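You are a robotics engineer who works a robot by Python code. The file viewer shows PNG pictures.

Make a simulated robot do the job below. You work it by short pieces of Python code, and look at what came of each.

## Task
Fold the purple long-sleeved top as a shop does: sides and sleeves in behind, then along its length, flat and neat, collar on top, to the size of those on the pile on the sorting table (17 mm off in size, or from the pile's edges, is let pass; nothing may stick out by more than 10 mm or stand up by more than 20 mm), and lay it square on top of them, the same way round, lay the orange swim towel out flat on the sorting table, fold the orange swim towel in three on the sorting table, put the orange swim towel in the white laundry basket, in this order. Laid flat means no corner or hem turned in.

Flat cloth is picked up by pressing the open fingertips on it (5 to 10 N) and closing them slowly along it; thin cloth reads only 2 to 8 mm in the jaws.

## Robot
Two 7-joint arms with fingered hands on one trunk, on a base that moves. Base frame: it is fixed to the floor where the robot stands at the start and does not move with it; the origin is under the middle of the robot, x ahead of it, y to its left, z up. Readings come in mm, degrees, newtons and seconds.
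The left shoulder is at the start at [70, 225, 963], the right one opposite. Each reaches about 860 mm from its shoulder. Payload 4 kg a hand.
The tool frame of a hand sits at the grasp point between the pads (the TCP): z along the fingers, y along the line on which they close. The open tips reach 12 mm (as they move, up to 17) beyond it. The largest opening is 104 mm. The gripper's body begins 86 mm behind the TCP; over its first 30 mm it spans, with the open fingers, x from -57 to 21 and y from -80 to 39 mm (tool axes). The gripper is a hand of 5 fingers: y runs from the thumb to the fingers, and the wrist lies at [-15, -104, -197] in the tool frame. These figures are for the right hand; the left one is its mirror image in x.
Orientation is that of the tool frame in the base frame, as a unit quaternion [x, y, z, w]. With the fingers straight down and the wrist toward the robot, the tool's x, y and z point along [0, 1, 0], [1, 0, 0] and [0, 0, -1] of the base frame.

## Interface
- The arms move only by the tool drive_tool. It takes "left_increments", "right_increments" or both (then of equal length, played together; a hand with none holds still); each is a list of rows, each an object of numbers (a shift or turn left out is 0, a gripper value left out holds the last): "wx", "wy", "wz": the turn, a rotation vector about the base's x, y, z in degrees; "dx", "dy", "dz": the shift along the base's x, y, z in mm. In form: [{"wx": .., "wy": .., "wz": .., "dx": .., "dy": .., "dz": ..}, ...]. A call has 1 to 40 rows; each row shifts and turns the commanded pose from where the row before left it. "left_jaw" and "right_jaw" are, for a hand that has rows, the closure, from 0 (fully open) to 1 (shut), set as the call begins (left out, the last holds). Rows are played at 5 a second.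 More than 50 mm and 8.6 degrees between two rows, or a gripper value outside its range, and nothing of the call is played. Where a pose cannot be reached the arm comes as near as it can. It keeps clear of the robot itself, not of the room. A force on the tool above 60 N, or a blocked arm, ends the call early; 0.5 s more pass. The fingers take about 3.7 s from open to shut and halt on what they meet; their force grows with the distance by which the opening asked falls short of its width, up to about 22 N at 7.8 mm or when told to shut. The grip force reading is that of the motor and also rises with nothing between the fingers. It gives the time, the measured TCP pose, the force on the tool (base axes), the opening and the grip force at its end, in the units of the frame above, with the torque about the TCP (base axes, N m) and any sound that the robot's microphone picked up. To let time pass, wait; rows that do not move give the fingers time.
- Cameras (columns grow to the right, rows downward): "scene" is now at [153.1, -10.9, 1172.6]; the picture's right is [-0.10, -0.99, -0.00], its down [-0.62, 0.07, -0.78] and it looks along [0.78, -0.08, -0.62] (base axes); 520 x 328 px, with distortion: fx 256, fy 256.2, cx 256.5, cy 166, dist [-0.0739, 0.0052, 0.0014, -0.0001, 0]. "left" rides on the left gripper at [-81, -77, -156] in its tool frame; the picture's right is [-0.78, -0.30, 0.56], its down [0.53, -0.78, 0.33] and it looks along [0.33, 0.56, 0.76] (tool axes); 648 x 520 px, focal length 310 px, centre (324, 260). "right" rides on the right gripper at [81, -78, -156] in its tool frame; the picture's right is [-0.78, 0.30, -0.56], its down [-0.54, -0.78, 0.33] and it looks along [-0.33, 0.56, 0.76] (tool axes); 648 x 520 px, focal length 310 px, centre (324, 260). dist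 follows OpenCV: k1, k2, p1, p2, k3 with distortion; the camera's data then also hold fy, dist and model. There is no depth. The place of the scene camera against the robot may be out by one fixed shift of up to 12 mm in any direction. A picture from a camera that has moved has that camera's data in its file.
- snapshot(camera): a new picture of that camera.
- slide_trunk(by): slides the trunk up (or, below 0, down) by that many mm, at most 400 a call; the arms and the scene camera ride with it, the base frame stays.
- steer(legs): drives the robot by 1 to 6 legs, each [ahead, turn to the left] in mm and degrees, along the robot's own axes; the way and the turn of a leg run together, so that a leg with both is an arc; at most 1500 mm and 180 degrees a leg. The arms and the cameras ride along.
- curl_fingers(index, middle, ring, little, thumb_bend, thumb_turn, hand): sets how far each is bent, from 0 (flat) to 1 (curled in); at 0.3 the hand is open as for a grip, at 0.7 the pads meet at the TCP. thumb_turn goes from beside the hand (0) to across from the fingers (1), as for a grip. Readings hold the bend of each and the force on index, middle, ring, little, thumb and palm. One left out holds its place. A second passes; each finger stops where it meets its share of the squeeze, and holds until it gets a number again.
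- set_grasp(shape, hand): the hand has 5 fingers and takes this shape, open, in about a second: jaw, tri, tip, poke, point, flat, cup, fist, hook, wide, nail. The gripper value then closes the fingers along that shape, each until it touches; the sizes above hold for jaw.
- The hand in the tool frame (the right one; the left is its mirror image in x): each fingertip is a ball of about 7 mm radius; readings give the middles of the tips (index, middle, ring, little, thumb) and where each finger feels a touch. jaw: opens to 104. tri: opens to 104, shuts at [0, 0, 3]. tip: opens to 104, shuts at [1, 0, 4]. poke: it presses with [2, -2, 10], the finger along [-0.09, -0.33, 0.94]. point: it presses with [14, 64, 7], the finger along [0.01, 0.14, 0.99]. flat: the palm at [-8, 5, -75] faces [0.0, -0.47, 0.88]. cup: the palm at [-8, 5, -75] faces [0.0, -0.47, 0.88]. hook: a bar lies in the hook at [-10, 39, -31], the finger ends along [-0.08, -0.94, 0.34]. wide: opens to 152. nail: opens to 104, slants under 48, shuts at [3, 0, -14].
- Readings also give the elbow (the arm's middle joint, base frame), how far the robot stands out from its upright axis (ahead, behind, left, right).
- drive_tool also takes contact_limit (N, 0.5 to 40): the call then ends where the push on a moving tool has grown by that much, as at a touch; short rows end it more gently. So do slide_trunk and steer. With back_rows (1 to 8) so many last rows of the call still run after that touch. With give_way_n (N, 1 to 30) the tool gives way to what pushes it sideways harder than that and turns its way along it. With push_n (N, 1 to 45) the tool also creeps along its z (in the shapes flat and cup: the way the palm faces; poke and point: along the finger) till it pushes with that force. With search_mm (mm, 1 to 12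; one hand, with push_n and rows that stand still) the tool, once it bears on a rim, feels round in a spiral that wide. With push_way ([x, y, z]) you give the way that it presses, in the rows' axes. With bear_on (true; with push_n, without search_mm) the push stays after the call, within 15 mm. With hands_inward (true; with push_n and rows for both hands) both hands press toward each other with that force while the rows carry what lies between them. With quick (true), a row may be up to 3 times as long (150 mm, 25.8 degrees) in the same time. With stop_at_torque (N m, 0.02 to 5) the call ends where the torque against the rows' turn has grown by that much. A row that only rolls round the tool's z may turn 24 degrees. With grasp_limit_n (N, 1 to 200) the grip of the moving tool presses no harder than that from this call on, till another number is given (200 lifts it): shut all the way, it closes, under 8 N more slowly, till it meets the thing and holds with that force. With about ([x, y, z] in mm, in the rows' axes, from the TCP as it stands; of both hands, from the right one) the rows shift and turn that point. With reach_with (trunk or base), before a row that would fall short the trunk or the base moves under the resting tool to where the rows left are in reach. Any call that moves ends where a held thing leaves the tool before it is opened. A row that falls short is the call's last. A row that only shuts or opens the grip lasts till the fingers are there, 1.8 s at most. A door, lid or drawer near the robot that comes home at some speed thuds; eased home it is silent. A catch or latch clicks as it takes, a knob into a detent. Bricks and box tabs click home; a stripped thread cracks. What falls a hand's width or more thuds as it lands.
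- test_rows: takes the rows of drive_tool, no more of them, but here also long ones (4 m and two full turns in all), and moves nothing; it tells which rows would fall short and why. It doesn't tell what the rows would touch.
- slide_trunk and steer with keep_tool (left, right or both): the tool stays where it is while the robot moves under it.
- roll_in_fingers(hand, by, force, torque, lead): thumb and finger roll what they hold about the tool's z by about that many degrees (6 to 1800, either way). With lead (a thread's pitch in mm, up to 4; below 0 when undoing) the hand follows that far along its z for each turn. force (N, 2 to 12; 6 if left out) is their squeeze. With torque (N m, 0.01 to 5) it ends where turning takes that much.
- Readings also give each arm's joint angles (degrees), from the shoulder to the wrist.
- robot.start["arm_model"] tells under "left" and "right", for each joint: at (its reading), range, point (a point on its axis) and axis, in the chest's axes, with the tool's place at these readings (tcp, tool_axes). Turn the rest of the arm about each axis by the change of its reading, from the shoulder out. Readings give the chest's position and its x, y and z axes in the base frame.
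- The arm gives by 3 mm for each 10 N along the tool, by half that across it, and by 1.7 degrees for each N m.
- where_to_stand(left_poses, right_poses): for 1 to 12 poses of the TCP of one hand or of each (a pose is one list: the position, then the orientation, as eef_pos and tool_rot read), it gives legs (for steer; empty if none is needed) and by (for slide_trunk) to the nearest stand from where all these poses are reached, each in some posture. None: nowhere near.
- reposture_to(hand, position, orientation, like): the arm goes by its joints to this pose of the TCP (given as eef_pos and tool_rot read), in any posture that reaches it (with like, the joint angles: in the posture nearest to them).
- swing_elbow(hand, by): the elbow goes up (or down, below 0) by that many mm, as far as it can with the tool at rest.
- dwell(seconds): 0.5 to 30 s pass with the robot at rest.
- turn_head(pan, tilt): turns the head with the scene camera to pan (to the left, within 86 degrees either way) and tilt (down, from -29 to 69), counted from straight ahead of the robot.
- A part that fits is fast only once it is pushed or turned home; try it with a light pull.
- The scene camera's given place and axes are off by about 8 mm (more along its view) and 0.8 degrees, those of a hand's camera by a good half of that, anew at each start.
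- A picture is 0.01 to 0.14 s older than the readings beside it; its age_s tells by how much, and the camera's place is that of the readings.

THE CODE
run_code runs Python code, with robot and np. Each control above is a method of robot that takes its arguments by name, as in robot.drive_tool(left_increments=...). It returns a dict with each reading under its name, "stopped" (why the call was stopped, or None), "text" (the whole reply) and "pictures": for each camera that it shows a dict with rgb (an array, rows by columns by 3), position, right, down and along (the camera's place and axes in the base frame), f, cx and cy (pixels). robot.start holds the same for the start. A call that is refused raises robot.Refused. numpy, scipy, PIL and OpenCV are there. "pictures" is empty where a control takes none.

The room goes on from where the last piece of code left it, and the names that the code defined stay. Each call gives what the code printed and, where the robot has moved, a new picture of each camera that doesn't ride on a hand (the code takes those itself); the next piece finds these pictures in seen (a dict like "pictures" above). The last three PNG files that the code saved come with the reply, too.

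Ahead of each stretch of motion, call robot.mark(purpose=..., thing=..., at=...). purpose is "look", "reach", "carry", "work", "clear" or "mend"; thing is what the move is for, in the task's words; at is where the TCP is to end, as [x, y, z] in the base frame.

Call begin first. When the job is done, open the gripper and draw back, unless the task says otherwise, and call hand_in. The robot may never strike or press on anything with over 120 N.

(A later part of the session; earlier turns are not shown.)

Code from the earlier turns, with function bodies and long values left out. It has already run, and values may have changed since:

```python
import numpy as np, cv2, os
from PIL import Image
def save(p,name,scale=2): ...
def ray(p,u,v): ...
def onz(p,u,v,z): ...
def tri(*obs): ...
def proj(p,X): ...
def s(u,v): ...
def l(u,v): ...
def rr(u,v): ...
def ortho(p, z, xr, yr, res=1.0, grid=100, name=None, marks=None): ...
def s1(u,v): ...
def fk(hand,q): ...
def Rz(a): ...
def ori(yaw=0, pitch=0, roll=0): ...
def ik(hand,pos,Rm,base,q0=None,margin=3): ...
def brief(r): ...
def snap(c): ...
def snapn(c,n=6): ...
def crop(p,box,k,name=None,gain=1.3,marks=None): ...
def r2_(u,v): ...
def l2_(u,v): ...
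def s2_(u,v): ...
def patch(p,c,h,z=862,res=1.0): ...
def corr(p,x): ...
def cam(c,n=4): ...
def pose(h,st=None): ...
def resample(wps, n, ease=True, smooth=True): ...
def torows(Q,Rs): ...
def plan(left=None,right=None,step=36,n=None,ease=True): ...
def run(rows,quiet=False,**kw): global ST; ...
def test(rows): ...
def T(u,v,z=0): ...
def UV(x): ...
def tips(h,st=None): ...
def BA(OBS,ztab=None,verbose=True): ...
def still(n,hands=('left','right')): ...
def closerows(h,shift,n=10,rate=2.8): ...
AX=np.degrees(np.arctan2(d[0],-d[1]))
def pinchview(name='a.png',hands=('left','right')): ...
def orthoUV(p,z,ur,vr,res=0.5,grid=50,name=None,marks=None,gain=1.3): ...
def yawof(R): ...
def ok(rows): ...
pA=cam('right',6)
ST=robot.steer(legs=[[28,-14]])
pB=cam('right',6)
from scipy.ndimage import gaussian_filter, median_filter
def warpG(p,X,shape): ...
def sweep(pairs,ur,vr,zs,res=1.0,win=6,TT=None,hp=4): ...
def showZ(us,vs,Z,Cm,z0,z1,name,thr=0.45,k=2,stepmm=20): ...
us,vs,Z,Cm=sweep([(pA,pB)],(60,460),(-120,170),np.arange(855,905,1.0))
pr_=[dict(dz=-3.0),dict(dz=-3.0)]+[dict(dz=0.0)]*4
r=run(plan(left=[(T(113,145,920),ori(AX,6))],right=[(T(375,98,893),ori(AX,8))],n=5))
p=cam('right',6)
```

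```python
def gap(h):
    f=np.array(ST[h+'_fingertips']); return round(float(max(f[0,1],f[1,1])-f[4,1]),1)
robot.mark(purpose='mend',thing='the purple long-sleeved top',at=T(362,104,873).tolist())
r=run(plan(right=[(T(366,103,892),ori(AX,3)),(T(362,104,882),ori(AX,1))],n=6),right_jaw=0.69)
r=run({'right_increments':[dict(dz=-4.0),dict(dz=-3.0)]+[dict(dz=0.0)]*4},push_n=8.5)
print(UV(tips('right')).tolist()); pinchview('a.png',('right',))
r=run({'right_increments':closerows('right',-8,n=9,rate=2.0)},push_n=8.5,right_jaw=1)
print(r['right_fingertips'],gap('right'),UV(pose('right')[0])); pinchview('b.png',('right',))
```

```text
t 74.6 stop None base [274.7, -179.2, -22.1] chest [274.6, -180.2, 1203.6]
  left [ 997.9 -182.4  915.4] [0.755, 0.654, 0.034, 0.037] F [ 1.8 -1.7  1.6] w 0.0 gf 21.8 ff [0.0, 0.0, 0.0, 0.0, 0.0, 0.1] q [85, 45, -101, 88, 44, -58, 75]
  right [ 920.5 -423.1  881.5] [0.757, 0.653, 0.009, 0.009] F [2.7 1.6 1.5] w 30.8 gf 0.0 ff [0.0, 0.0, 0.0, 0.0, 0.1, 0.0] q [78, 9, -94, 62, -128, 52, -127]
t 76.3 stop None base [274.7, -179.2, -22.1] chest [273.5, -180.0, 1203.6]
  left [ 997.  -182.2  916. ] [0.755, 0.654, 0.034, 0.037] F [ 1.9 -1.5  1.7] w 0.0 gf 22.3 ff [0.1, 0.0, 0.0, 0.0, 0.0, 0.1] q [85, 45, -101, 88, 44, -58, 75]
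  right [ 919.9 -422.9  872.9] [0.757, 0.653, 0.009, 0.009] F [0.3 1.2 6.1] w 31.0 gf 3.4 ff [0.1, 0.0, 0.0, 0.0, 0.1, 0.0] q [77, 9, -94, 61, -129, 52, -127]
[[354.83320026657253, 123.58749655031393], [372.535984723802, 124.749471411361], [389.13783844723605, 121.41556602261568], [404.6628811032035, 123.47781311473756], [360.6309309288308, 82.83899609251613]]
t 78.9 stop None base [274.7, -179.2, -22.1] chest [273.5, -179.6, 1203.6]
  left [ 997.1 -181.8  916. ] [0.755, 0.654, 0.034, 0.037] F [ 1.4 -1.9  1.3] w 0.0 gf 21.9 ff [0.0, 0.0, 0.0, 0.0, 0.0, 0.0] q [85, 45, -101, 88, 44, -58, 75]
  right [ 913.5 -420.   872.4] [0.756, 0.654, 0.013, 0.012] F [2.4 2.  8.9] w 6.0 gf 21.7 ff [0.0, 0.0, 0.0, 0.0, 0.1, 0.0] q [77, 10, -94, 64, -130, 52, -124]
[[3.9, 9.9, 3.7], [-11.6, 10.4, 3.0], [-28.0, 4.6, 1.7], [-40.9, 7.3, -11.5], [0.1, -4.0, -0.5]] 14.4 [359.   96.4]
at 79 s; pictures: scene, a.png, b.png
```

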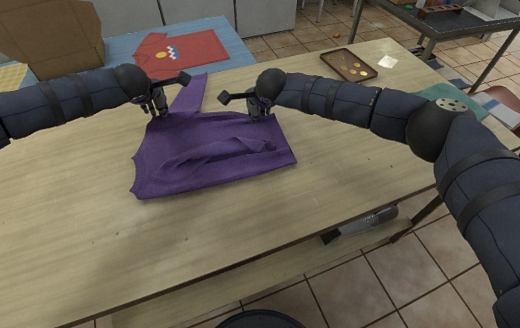

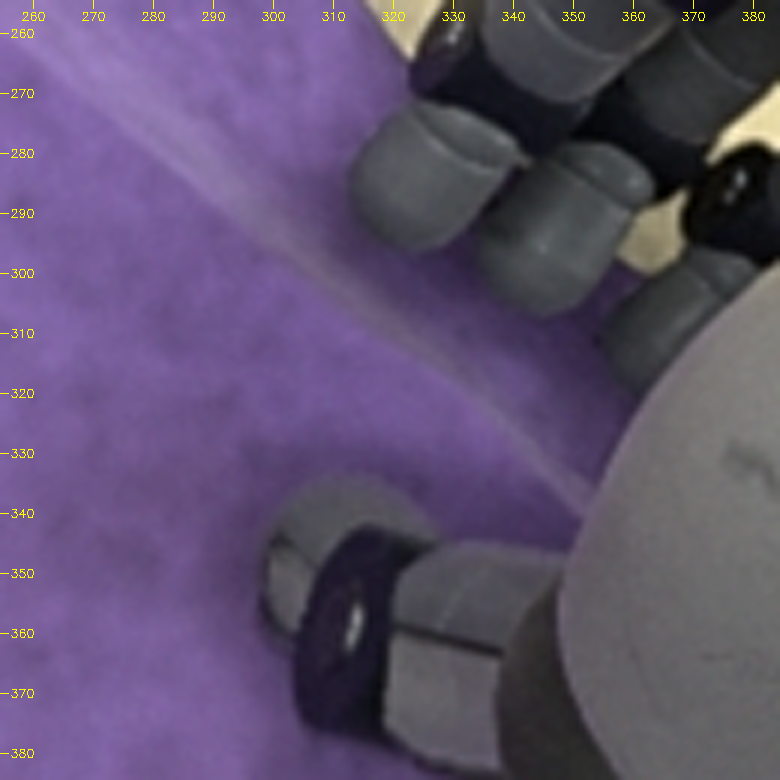

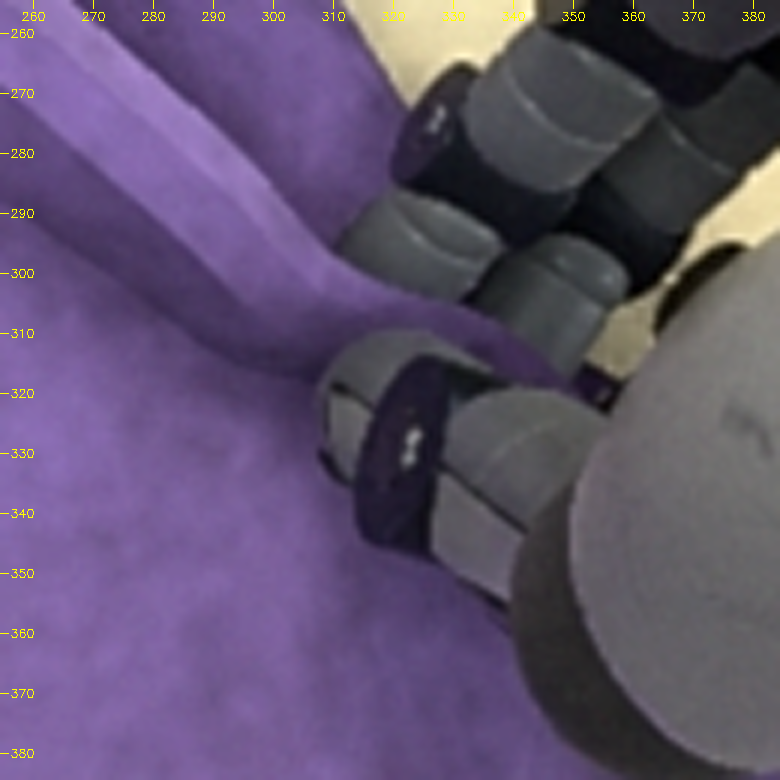

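```python
robot.mark(purpose='work',thing='the purple long-sleeved top',at=T(361,62,893).tolist())
rows=plan(left=[(T(113,100,950),ori(AX,10)),(T(113,45,935),ori(AX,14)),(T(113,8,905),ori(AX,16))],
          right=[(T(361,90,897),ori(AX,10)),(T(361,75,900),ori(AX,20)),(T(361,62,893),ori(AX,26))],n=13)
if ok(rows):
    r=run(rows)
    save(cam('right'),'c.png',2); save(cam('left'),'a.png',2)
    orthoUV(cam('scene'),868,(-50,500),(-200,420),0.6,name='b.png')
```

```text
t 82.1 stop None base [274.7, -179.2, -22.1] chest [274.5, -180.7, 1202.8]
  left [ 863.5 -164.8  904.6] [0.749, 0.648, 0.093, 0.107] F [ 0.3 -2.1  1.7] w 0.0 gf 22.2 ff [0.0, 0.0, 0.1, 0.0, 0.0, 0.0] q [80, 55, -106, 122, 16, -76, 100]
  right [ 878.7 -419.8  889.1] [0.741, 0.638, 0.136, 0.161] F [1.4 1.7 0.2] w 1.6 gf 21.9 ff [0.0, 0.0, 0.0, 0.1, 0.1, 0.1] q [105, 1, -147, 90, -164, 46, -42]
at 82 s; pictures: scene, c.png, a.png, b.png
```

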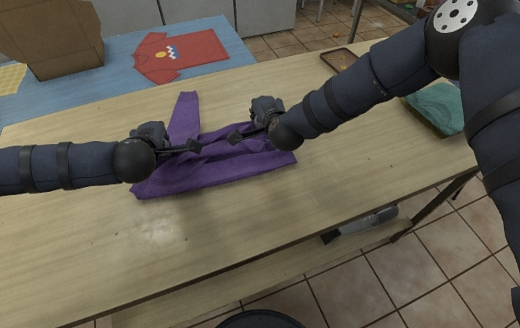

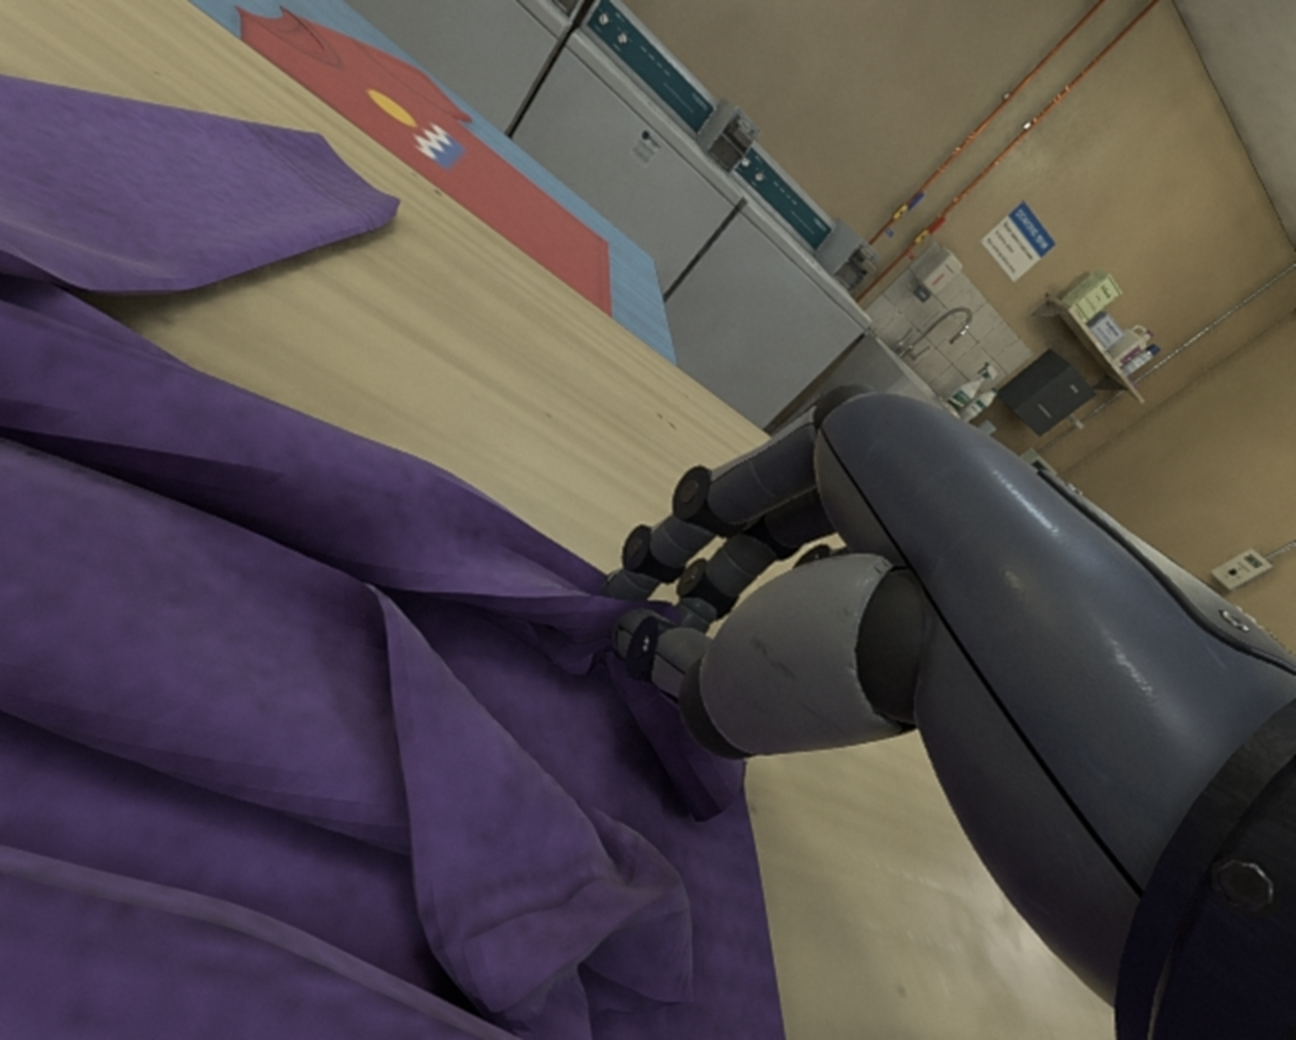

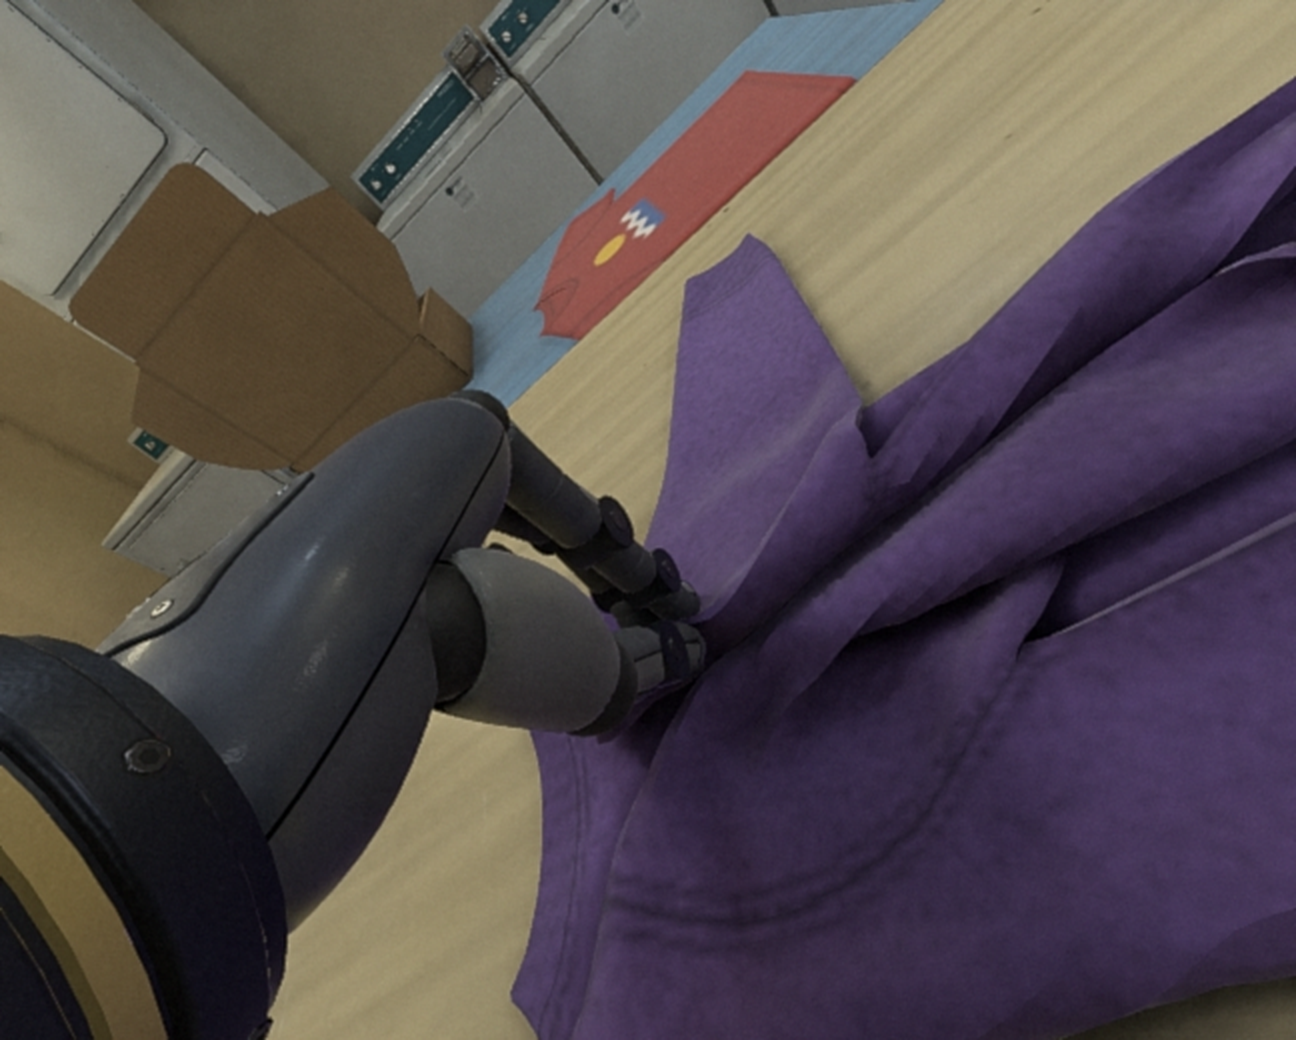

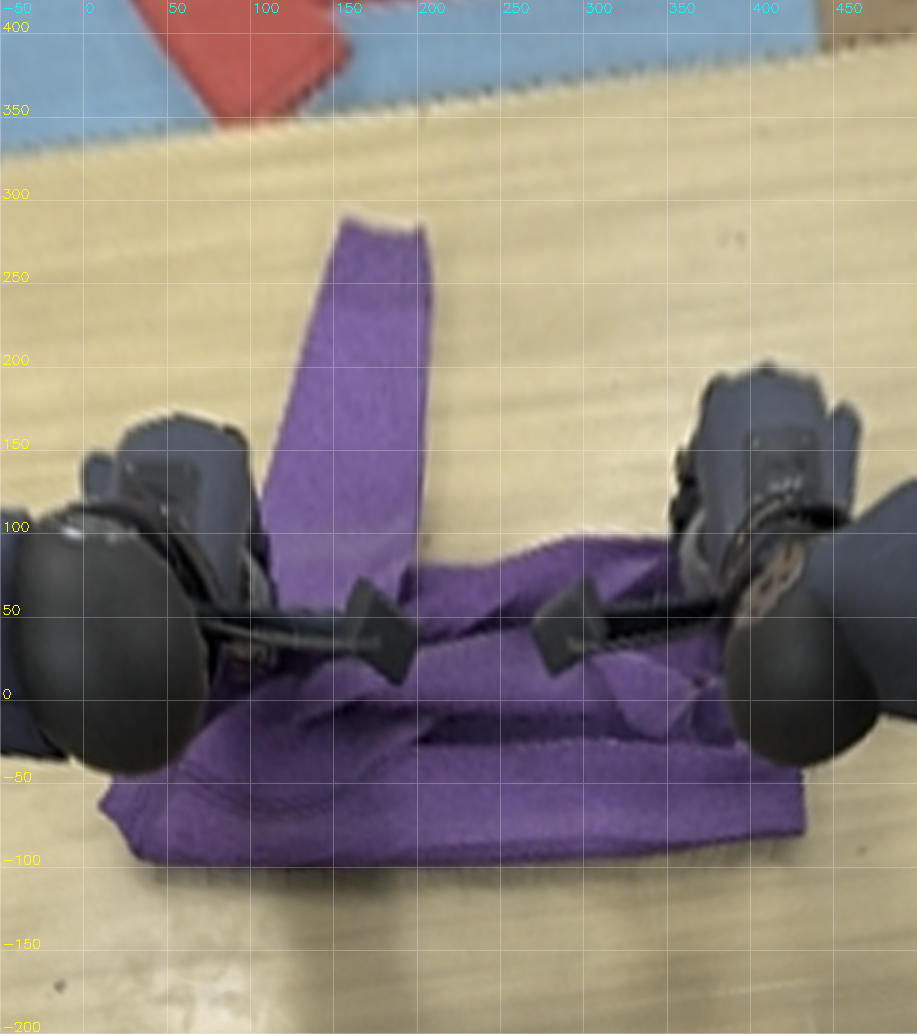

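```python
robot.mark(purpose='clear',thing='the purple long-sleeved top',at=T(361,62,889).tolist())
r=run(still(4),left_jaw=0.72,right_jaw=0.75,quiet=True)
rows=plan(left=[(T(112,10,940),ori(AX,12)),(T(140,130,950),ori(AX-4,6)),(T(176,248,903),ori(AX-8,0))],
          right=[(T(361,58,925),ori(AX,20)),(T(420,0,985),ori(AX+5,0)),(T(470,-50,1010),ori(AX+15,-15))],n=13)
if ok(rows):
    robot.mark(purpose='reach',thing='the purple long-sleeved top',at=T(176,248,903).tolist())
    r=run(rows,left_jaw=0.66)
    pr=cam('right'); save(pr,'c.png',2)
    orthoUV(cam('left'),866,(60,300),(140,340),0.3,grid=20,marks=tips('left'),name='a.png')
    orthoUV(cam('scene'),868,(-50,500),(-200,420),0.6,name='b.png')
```

```text
t 86.8 stop None base [274.7, -179.2, -22.1] chest [274.5, -180.8, 1203.6]
  left [1089.7 -261.8  902.5] [0.802, 0.597, -0.002, 0.0] F [ 0.5 -2.2  0.4] w 34.4 gf 0.1 ff [0.0, 0.0, 0.1, 0.0, 0.1, 0.1] q [82, 19, -95, 37, 72, -46, 33]
  right [ 752.6 -508.7 1010.6] [0.661, 0.739, -0.098, -0.086] F [0.7 1.5 1.2] w 25.8 gf 0.1 ff [0.0, 0.0, 0.1, 0.0, 0.0, 0.1] q [116, 32, -122, 94, -80, 52, -150]
at 87 s; pictures: scene, c.png, a.png, b.png
```

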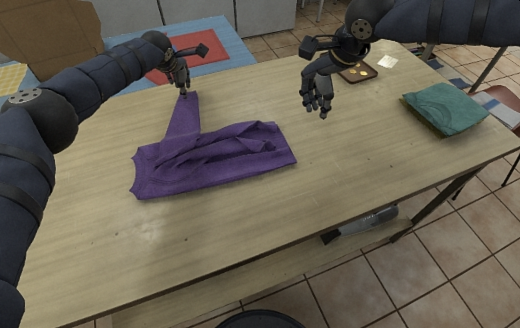

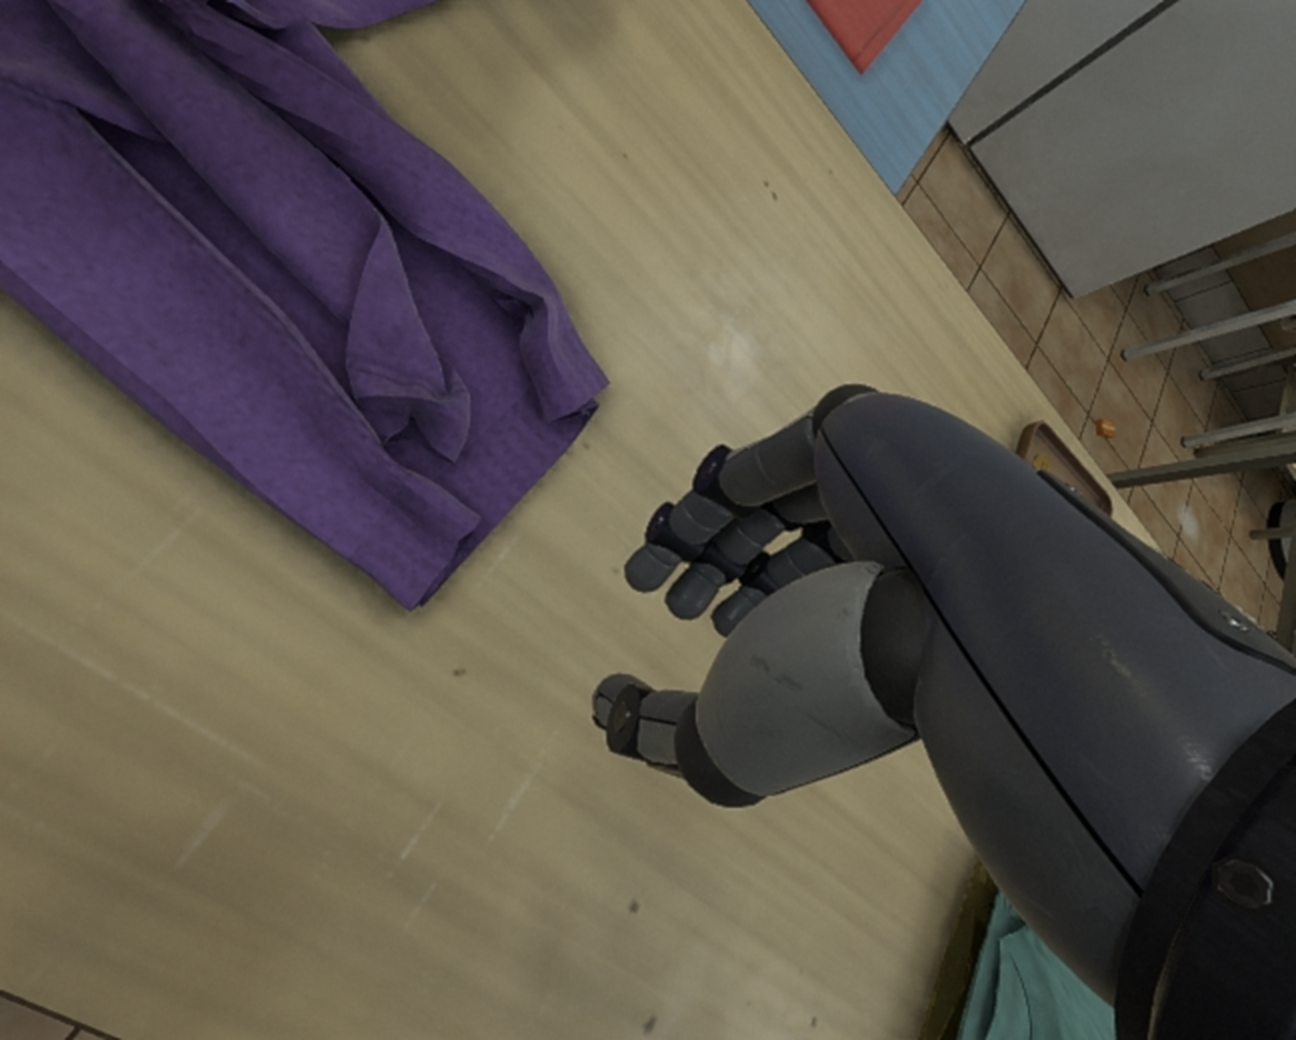

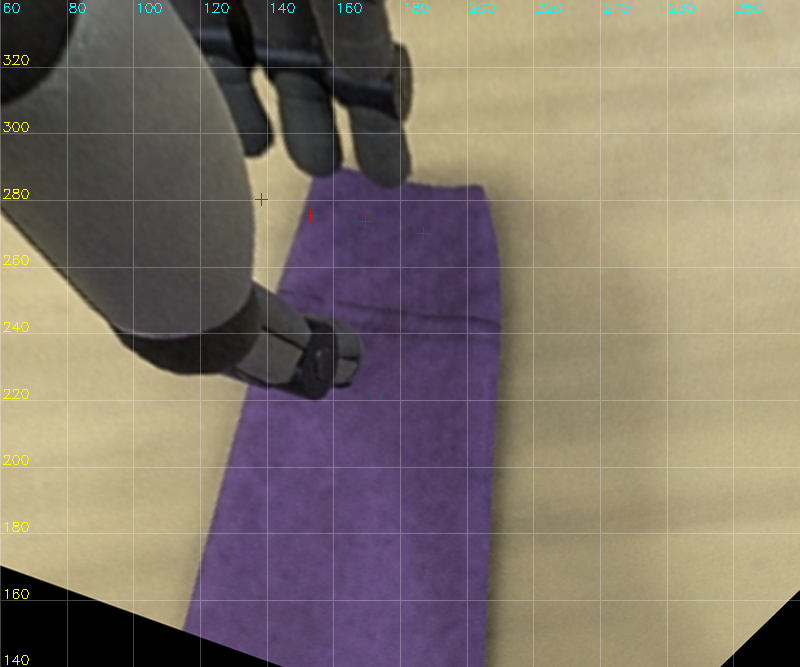

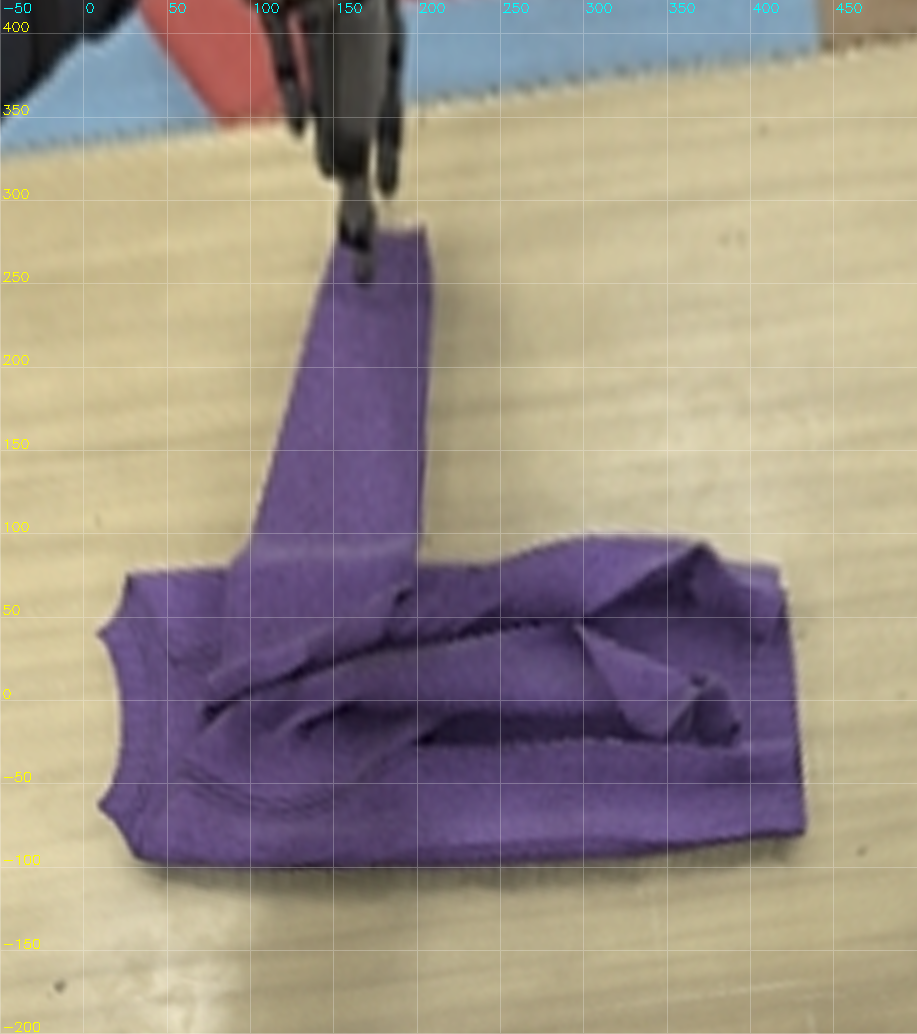

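```python
robot.mark(purpose='reach',thing='the purple long-sleeved top',at=T(180,250,873).tolist())
r=run(plan(left=[(T(181,251,880),ori(AX-7,1))],n=3),quiet=True)
r=run({'left_increments':[dict(dz=-3.0),dict(dz=-3.0)]+[dict(dz=0.0)]*4},push_n=8.5,quiet=True)
robot.mark(purpose='work',thing='the purple long-sleeved top',at=T(180,240,873).tolist())
r=run({'left_increments':closerows('left',-10,n=10,rate=1.8)},push_n=8.5,left_jaw=1)
print(r['left_fingertips'],gap('left'),UV(pose('left')[0])); pinchview('b.png',('left',))
orthoUV(cam('right'),872,(150,460),(-120,140),0.3,grid=20,name='a.png');
```

```text
t 91.9 stop None base [274.7, -179.2, -22.1] chest [273.2, -180.2, 1203.6]
  left [1082.8 -263.9  873.4] [0.796, 0.605, 0.006, 0.009] F [ 2.1 -1.5  7.3] w 0.0 gf 21.7 ff [0.0, 0.0, 0.0, 0.0, 0.0, 0.0] q [79, 19, -96, 39, 67, -44, 39]
  right [ 751.1 -508.1 1011. ] [0.661, 0.739, -0.098, -0.084] F [0.5 1.1 1.2] w 25.8 gf 0.0 ff [0.1, 0.0, 0.0, 0.0, 0.0, 0.0] q [116, 32, -122, 94, -80, 52, -150]
[[-7.6, 4.5, 5.1], [11.6, 1.5, 4.3], [27.3, 0.3, -0.1], [43.2, 1.9, -11.8], [0.1, -6.9, 3.5]] 11.4 [179.8 241. ]
at 92 s; pictures: scene, b.png, a.png
```

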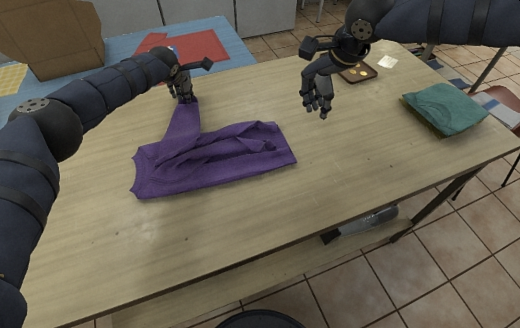

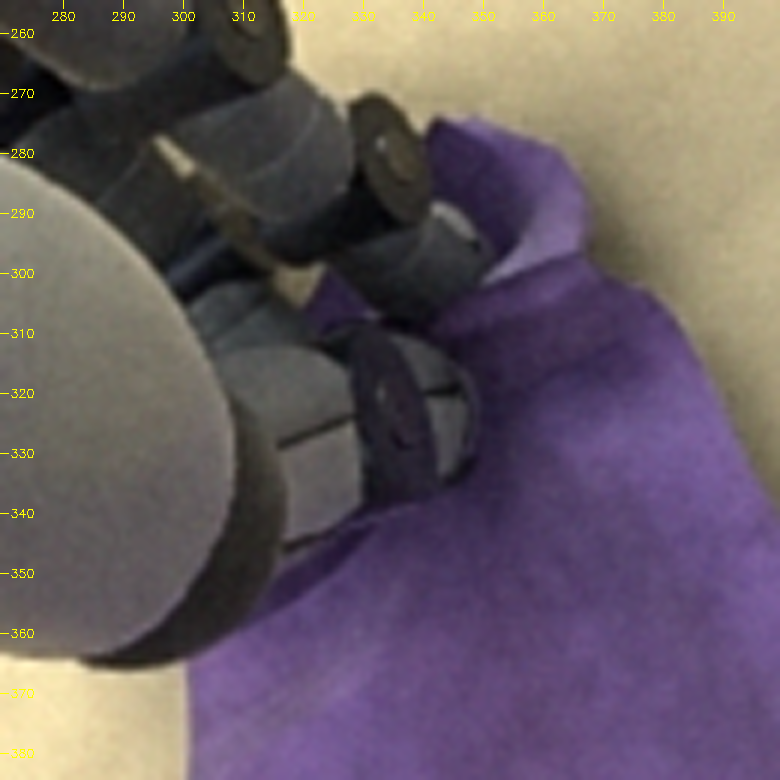

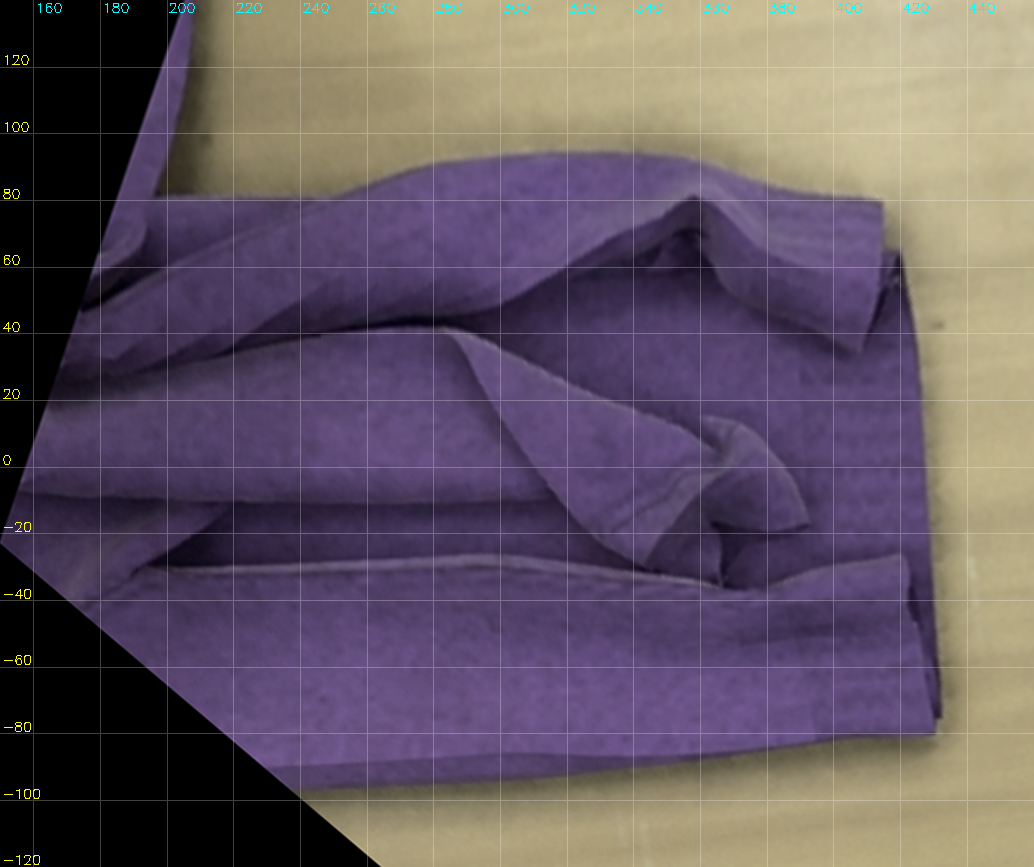

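```python
robot.mark(purpose='work',thing='the purple long-sleeved top',at=T(255,98,1135).tolist())
rows=plan(left=[(T(190,215,940),ori(AX-6,0)),(T(220,155,1050),ori(AX-5,0)),(T(255,98,1135),ori(AX-5,0))],step=24)
if ok(rows):
    r=run(rows)
    save(cam('right'),'c.png',2); save(cam('scene'),'a.png',3); save(cam('left'),'b.png',2)
```

```text
t 95.4 stop None base [274.7, -179.2, -22.1] chest [274.2, -180.5, 1204.5]
  left [ 930.  -316.8 1130.1] [0.784, 0.62, 0.002, -0.002] F [ 1.5 -1.7  1.7] w 0.0 gf 22.3 ff [0.0, 0.1, 0.0, 0.0, 0.1, 0.0] q [105, 27, -91, 82, 70, -81, 64]
  right [ 751.9 -508.3 1010.3] [0.661, 0.739, -0.099, -0.085] F [1.1 0.4 1. ] w 25.8 gf 0.1 ff [0.1, 0.1, 0.0, 0.0, 0.0, 0.0] q [116, 32, -122, 94, -80, 52, -150]
at 96 s; pictures: scene, c.png, a.png, b.png
```

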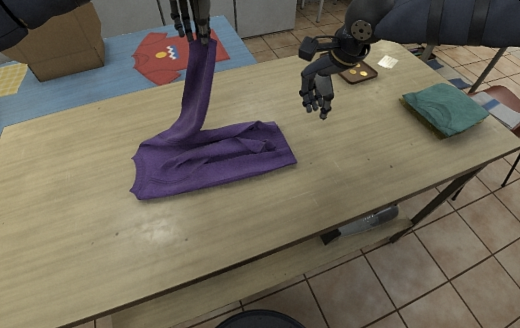

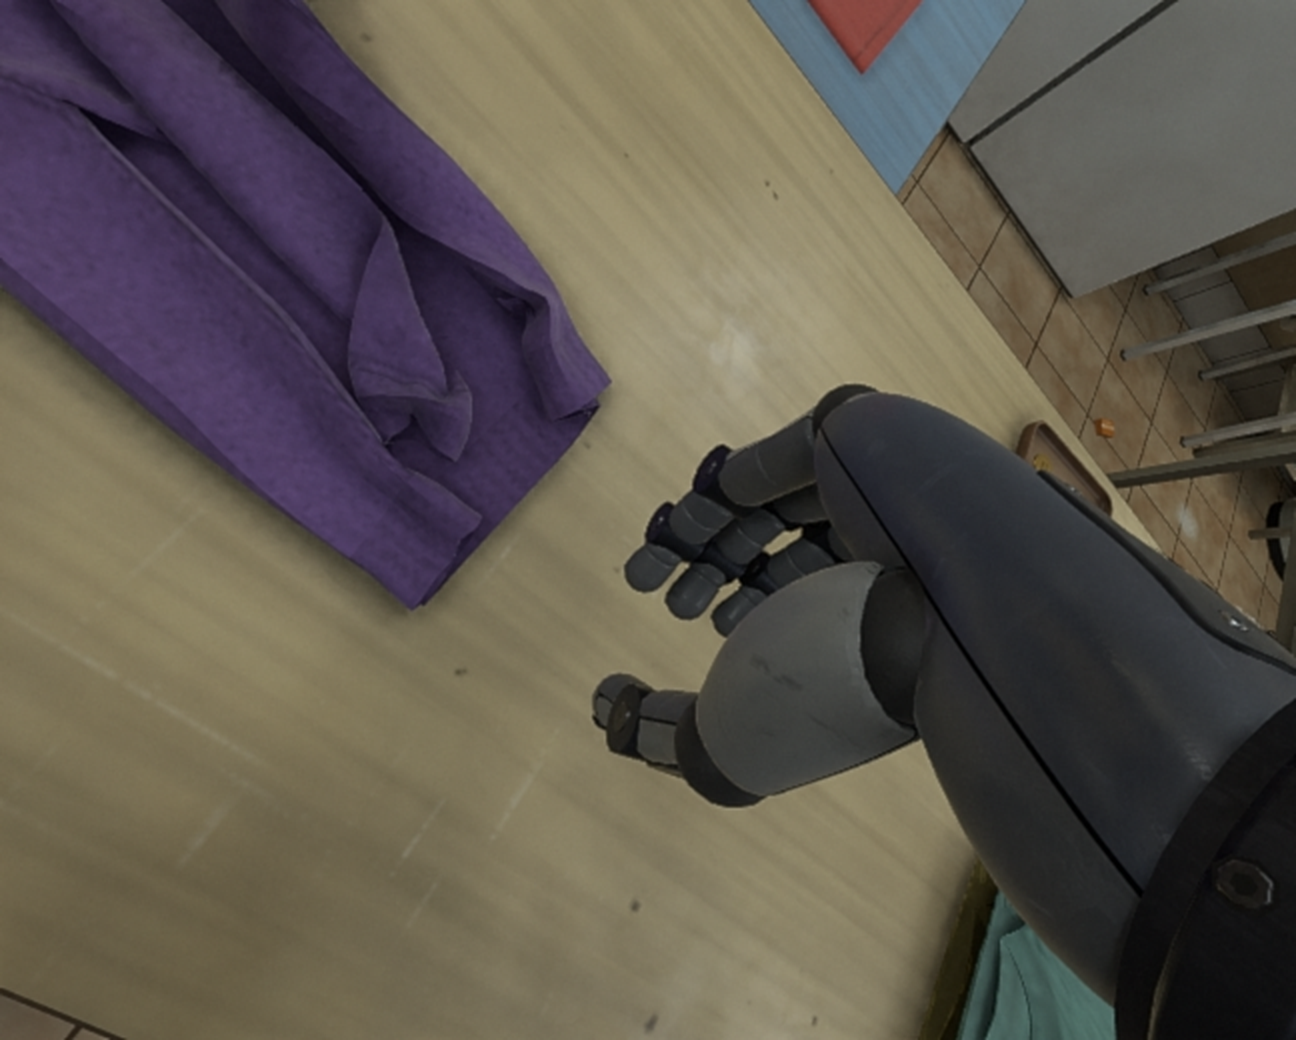

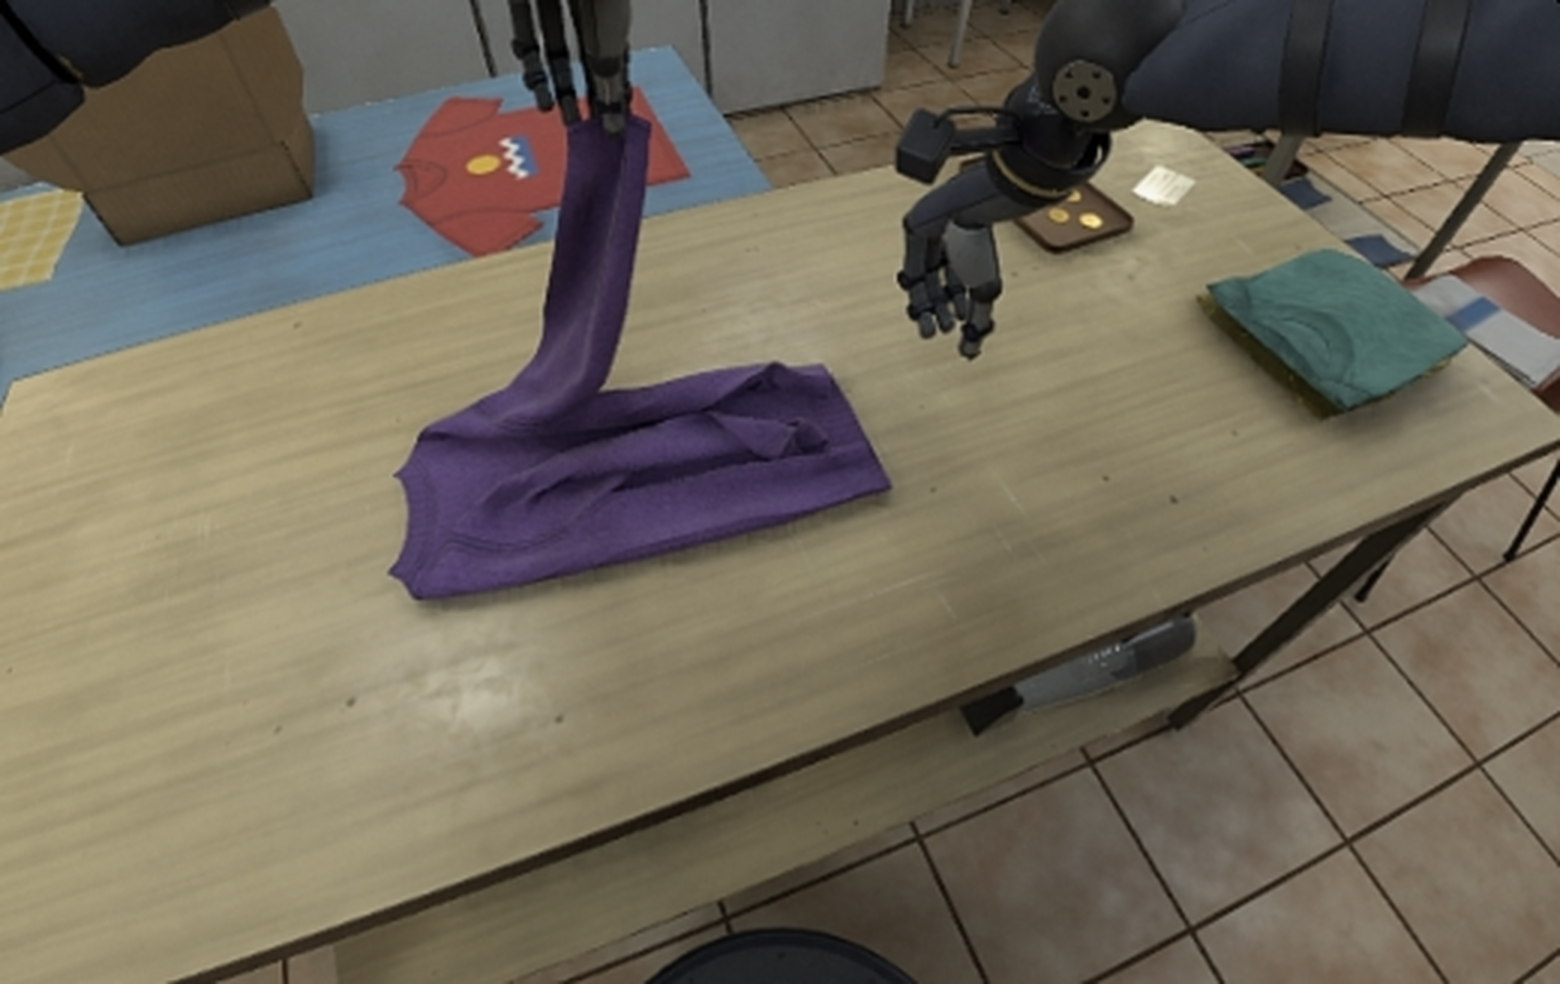

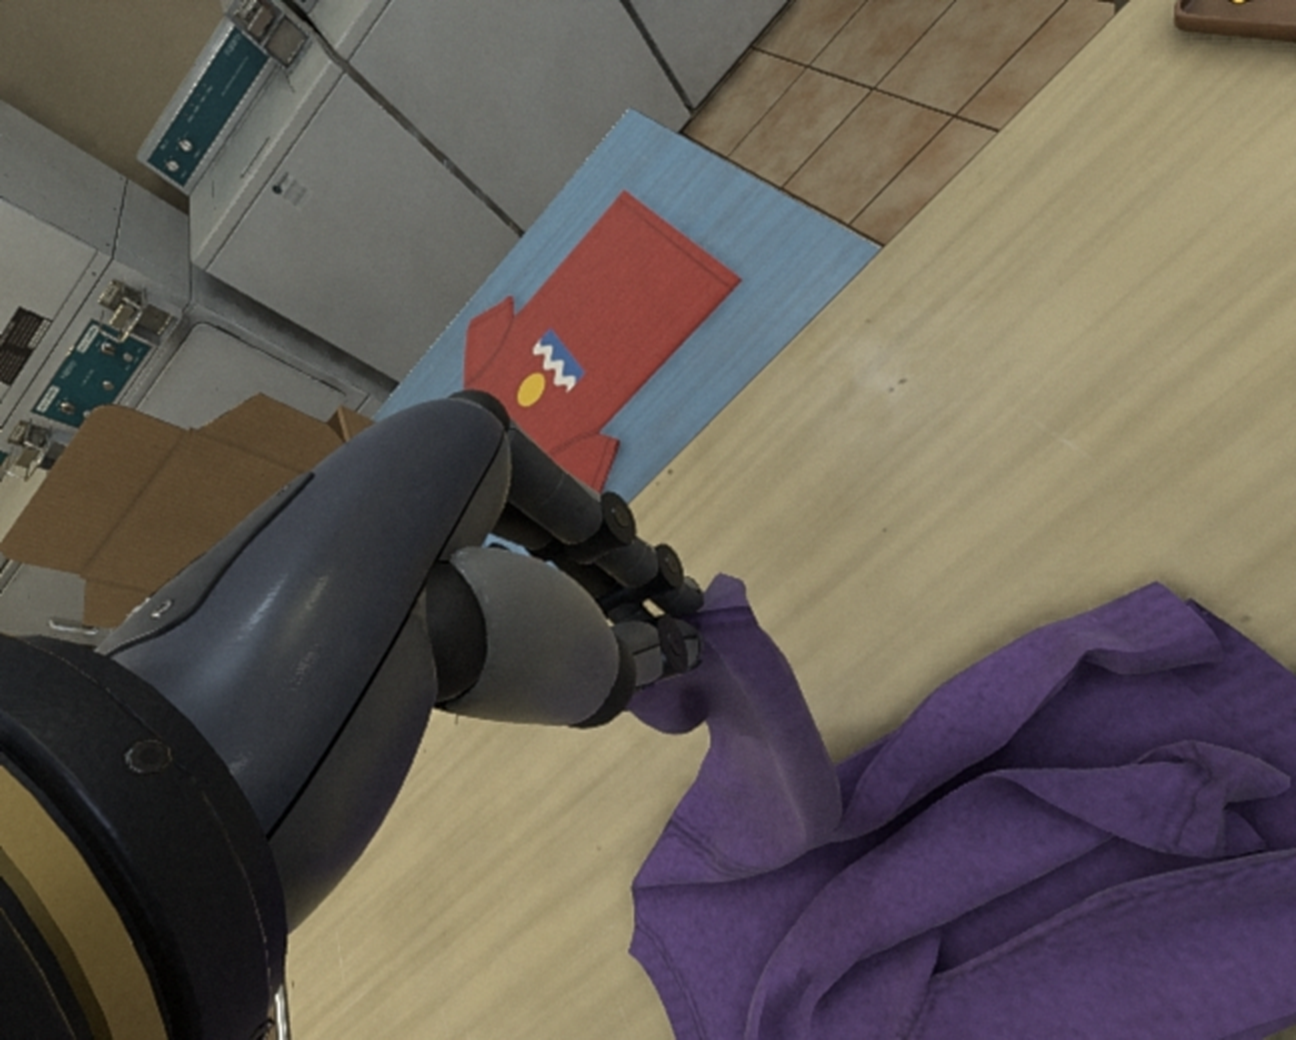

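```python
robot.mark(purpose='work',thing='the purple long-sleeved top',at=T(262,108,1168).tolist())
rows=plan(left=[(T(262,108,1168),ori(AX-5,0))],n=4)
if ok(rows):
    r=run(rows)
    save(cam('right'),'c.png',2); crop(cam('scene'),(110,20,330,220),6,'a.png'); save(cam('left'),'b.png',2)
```

```text
t 97.5 stop None base [274.7, -179.2, -22.1] chest [274.3, -180.5, 1204.5]
  left [ 939.8 -326.2 1168.4] [0.784, 0.62, -0.003, -0.001] F [ 1.6 -1.5  0.6] w 0.0 gf 21.6 ff [0.0, 0.1, 0.0, 0.0, 0.1, 0.0] q [107, 24, -89, 74, 72, -83, 59]
  right [ 752.  -508.4 1010.4] [0.661, 0.739, -0.099, -0.085] F [1.2 0.5 0.9] w 25.8 gf 0.0 ff [0.1, 0.1, 0.1, 0.0, 0.0, 0.0] q [116, 32, -122, 94, -80, 52, -150]
at 98 s; pictures: scene, c.png, a.png, b.png
```

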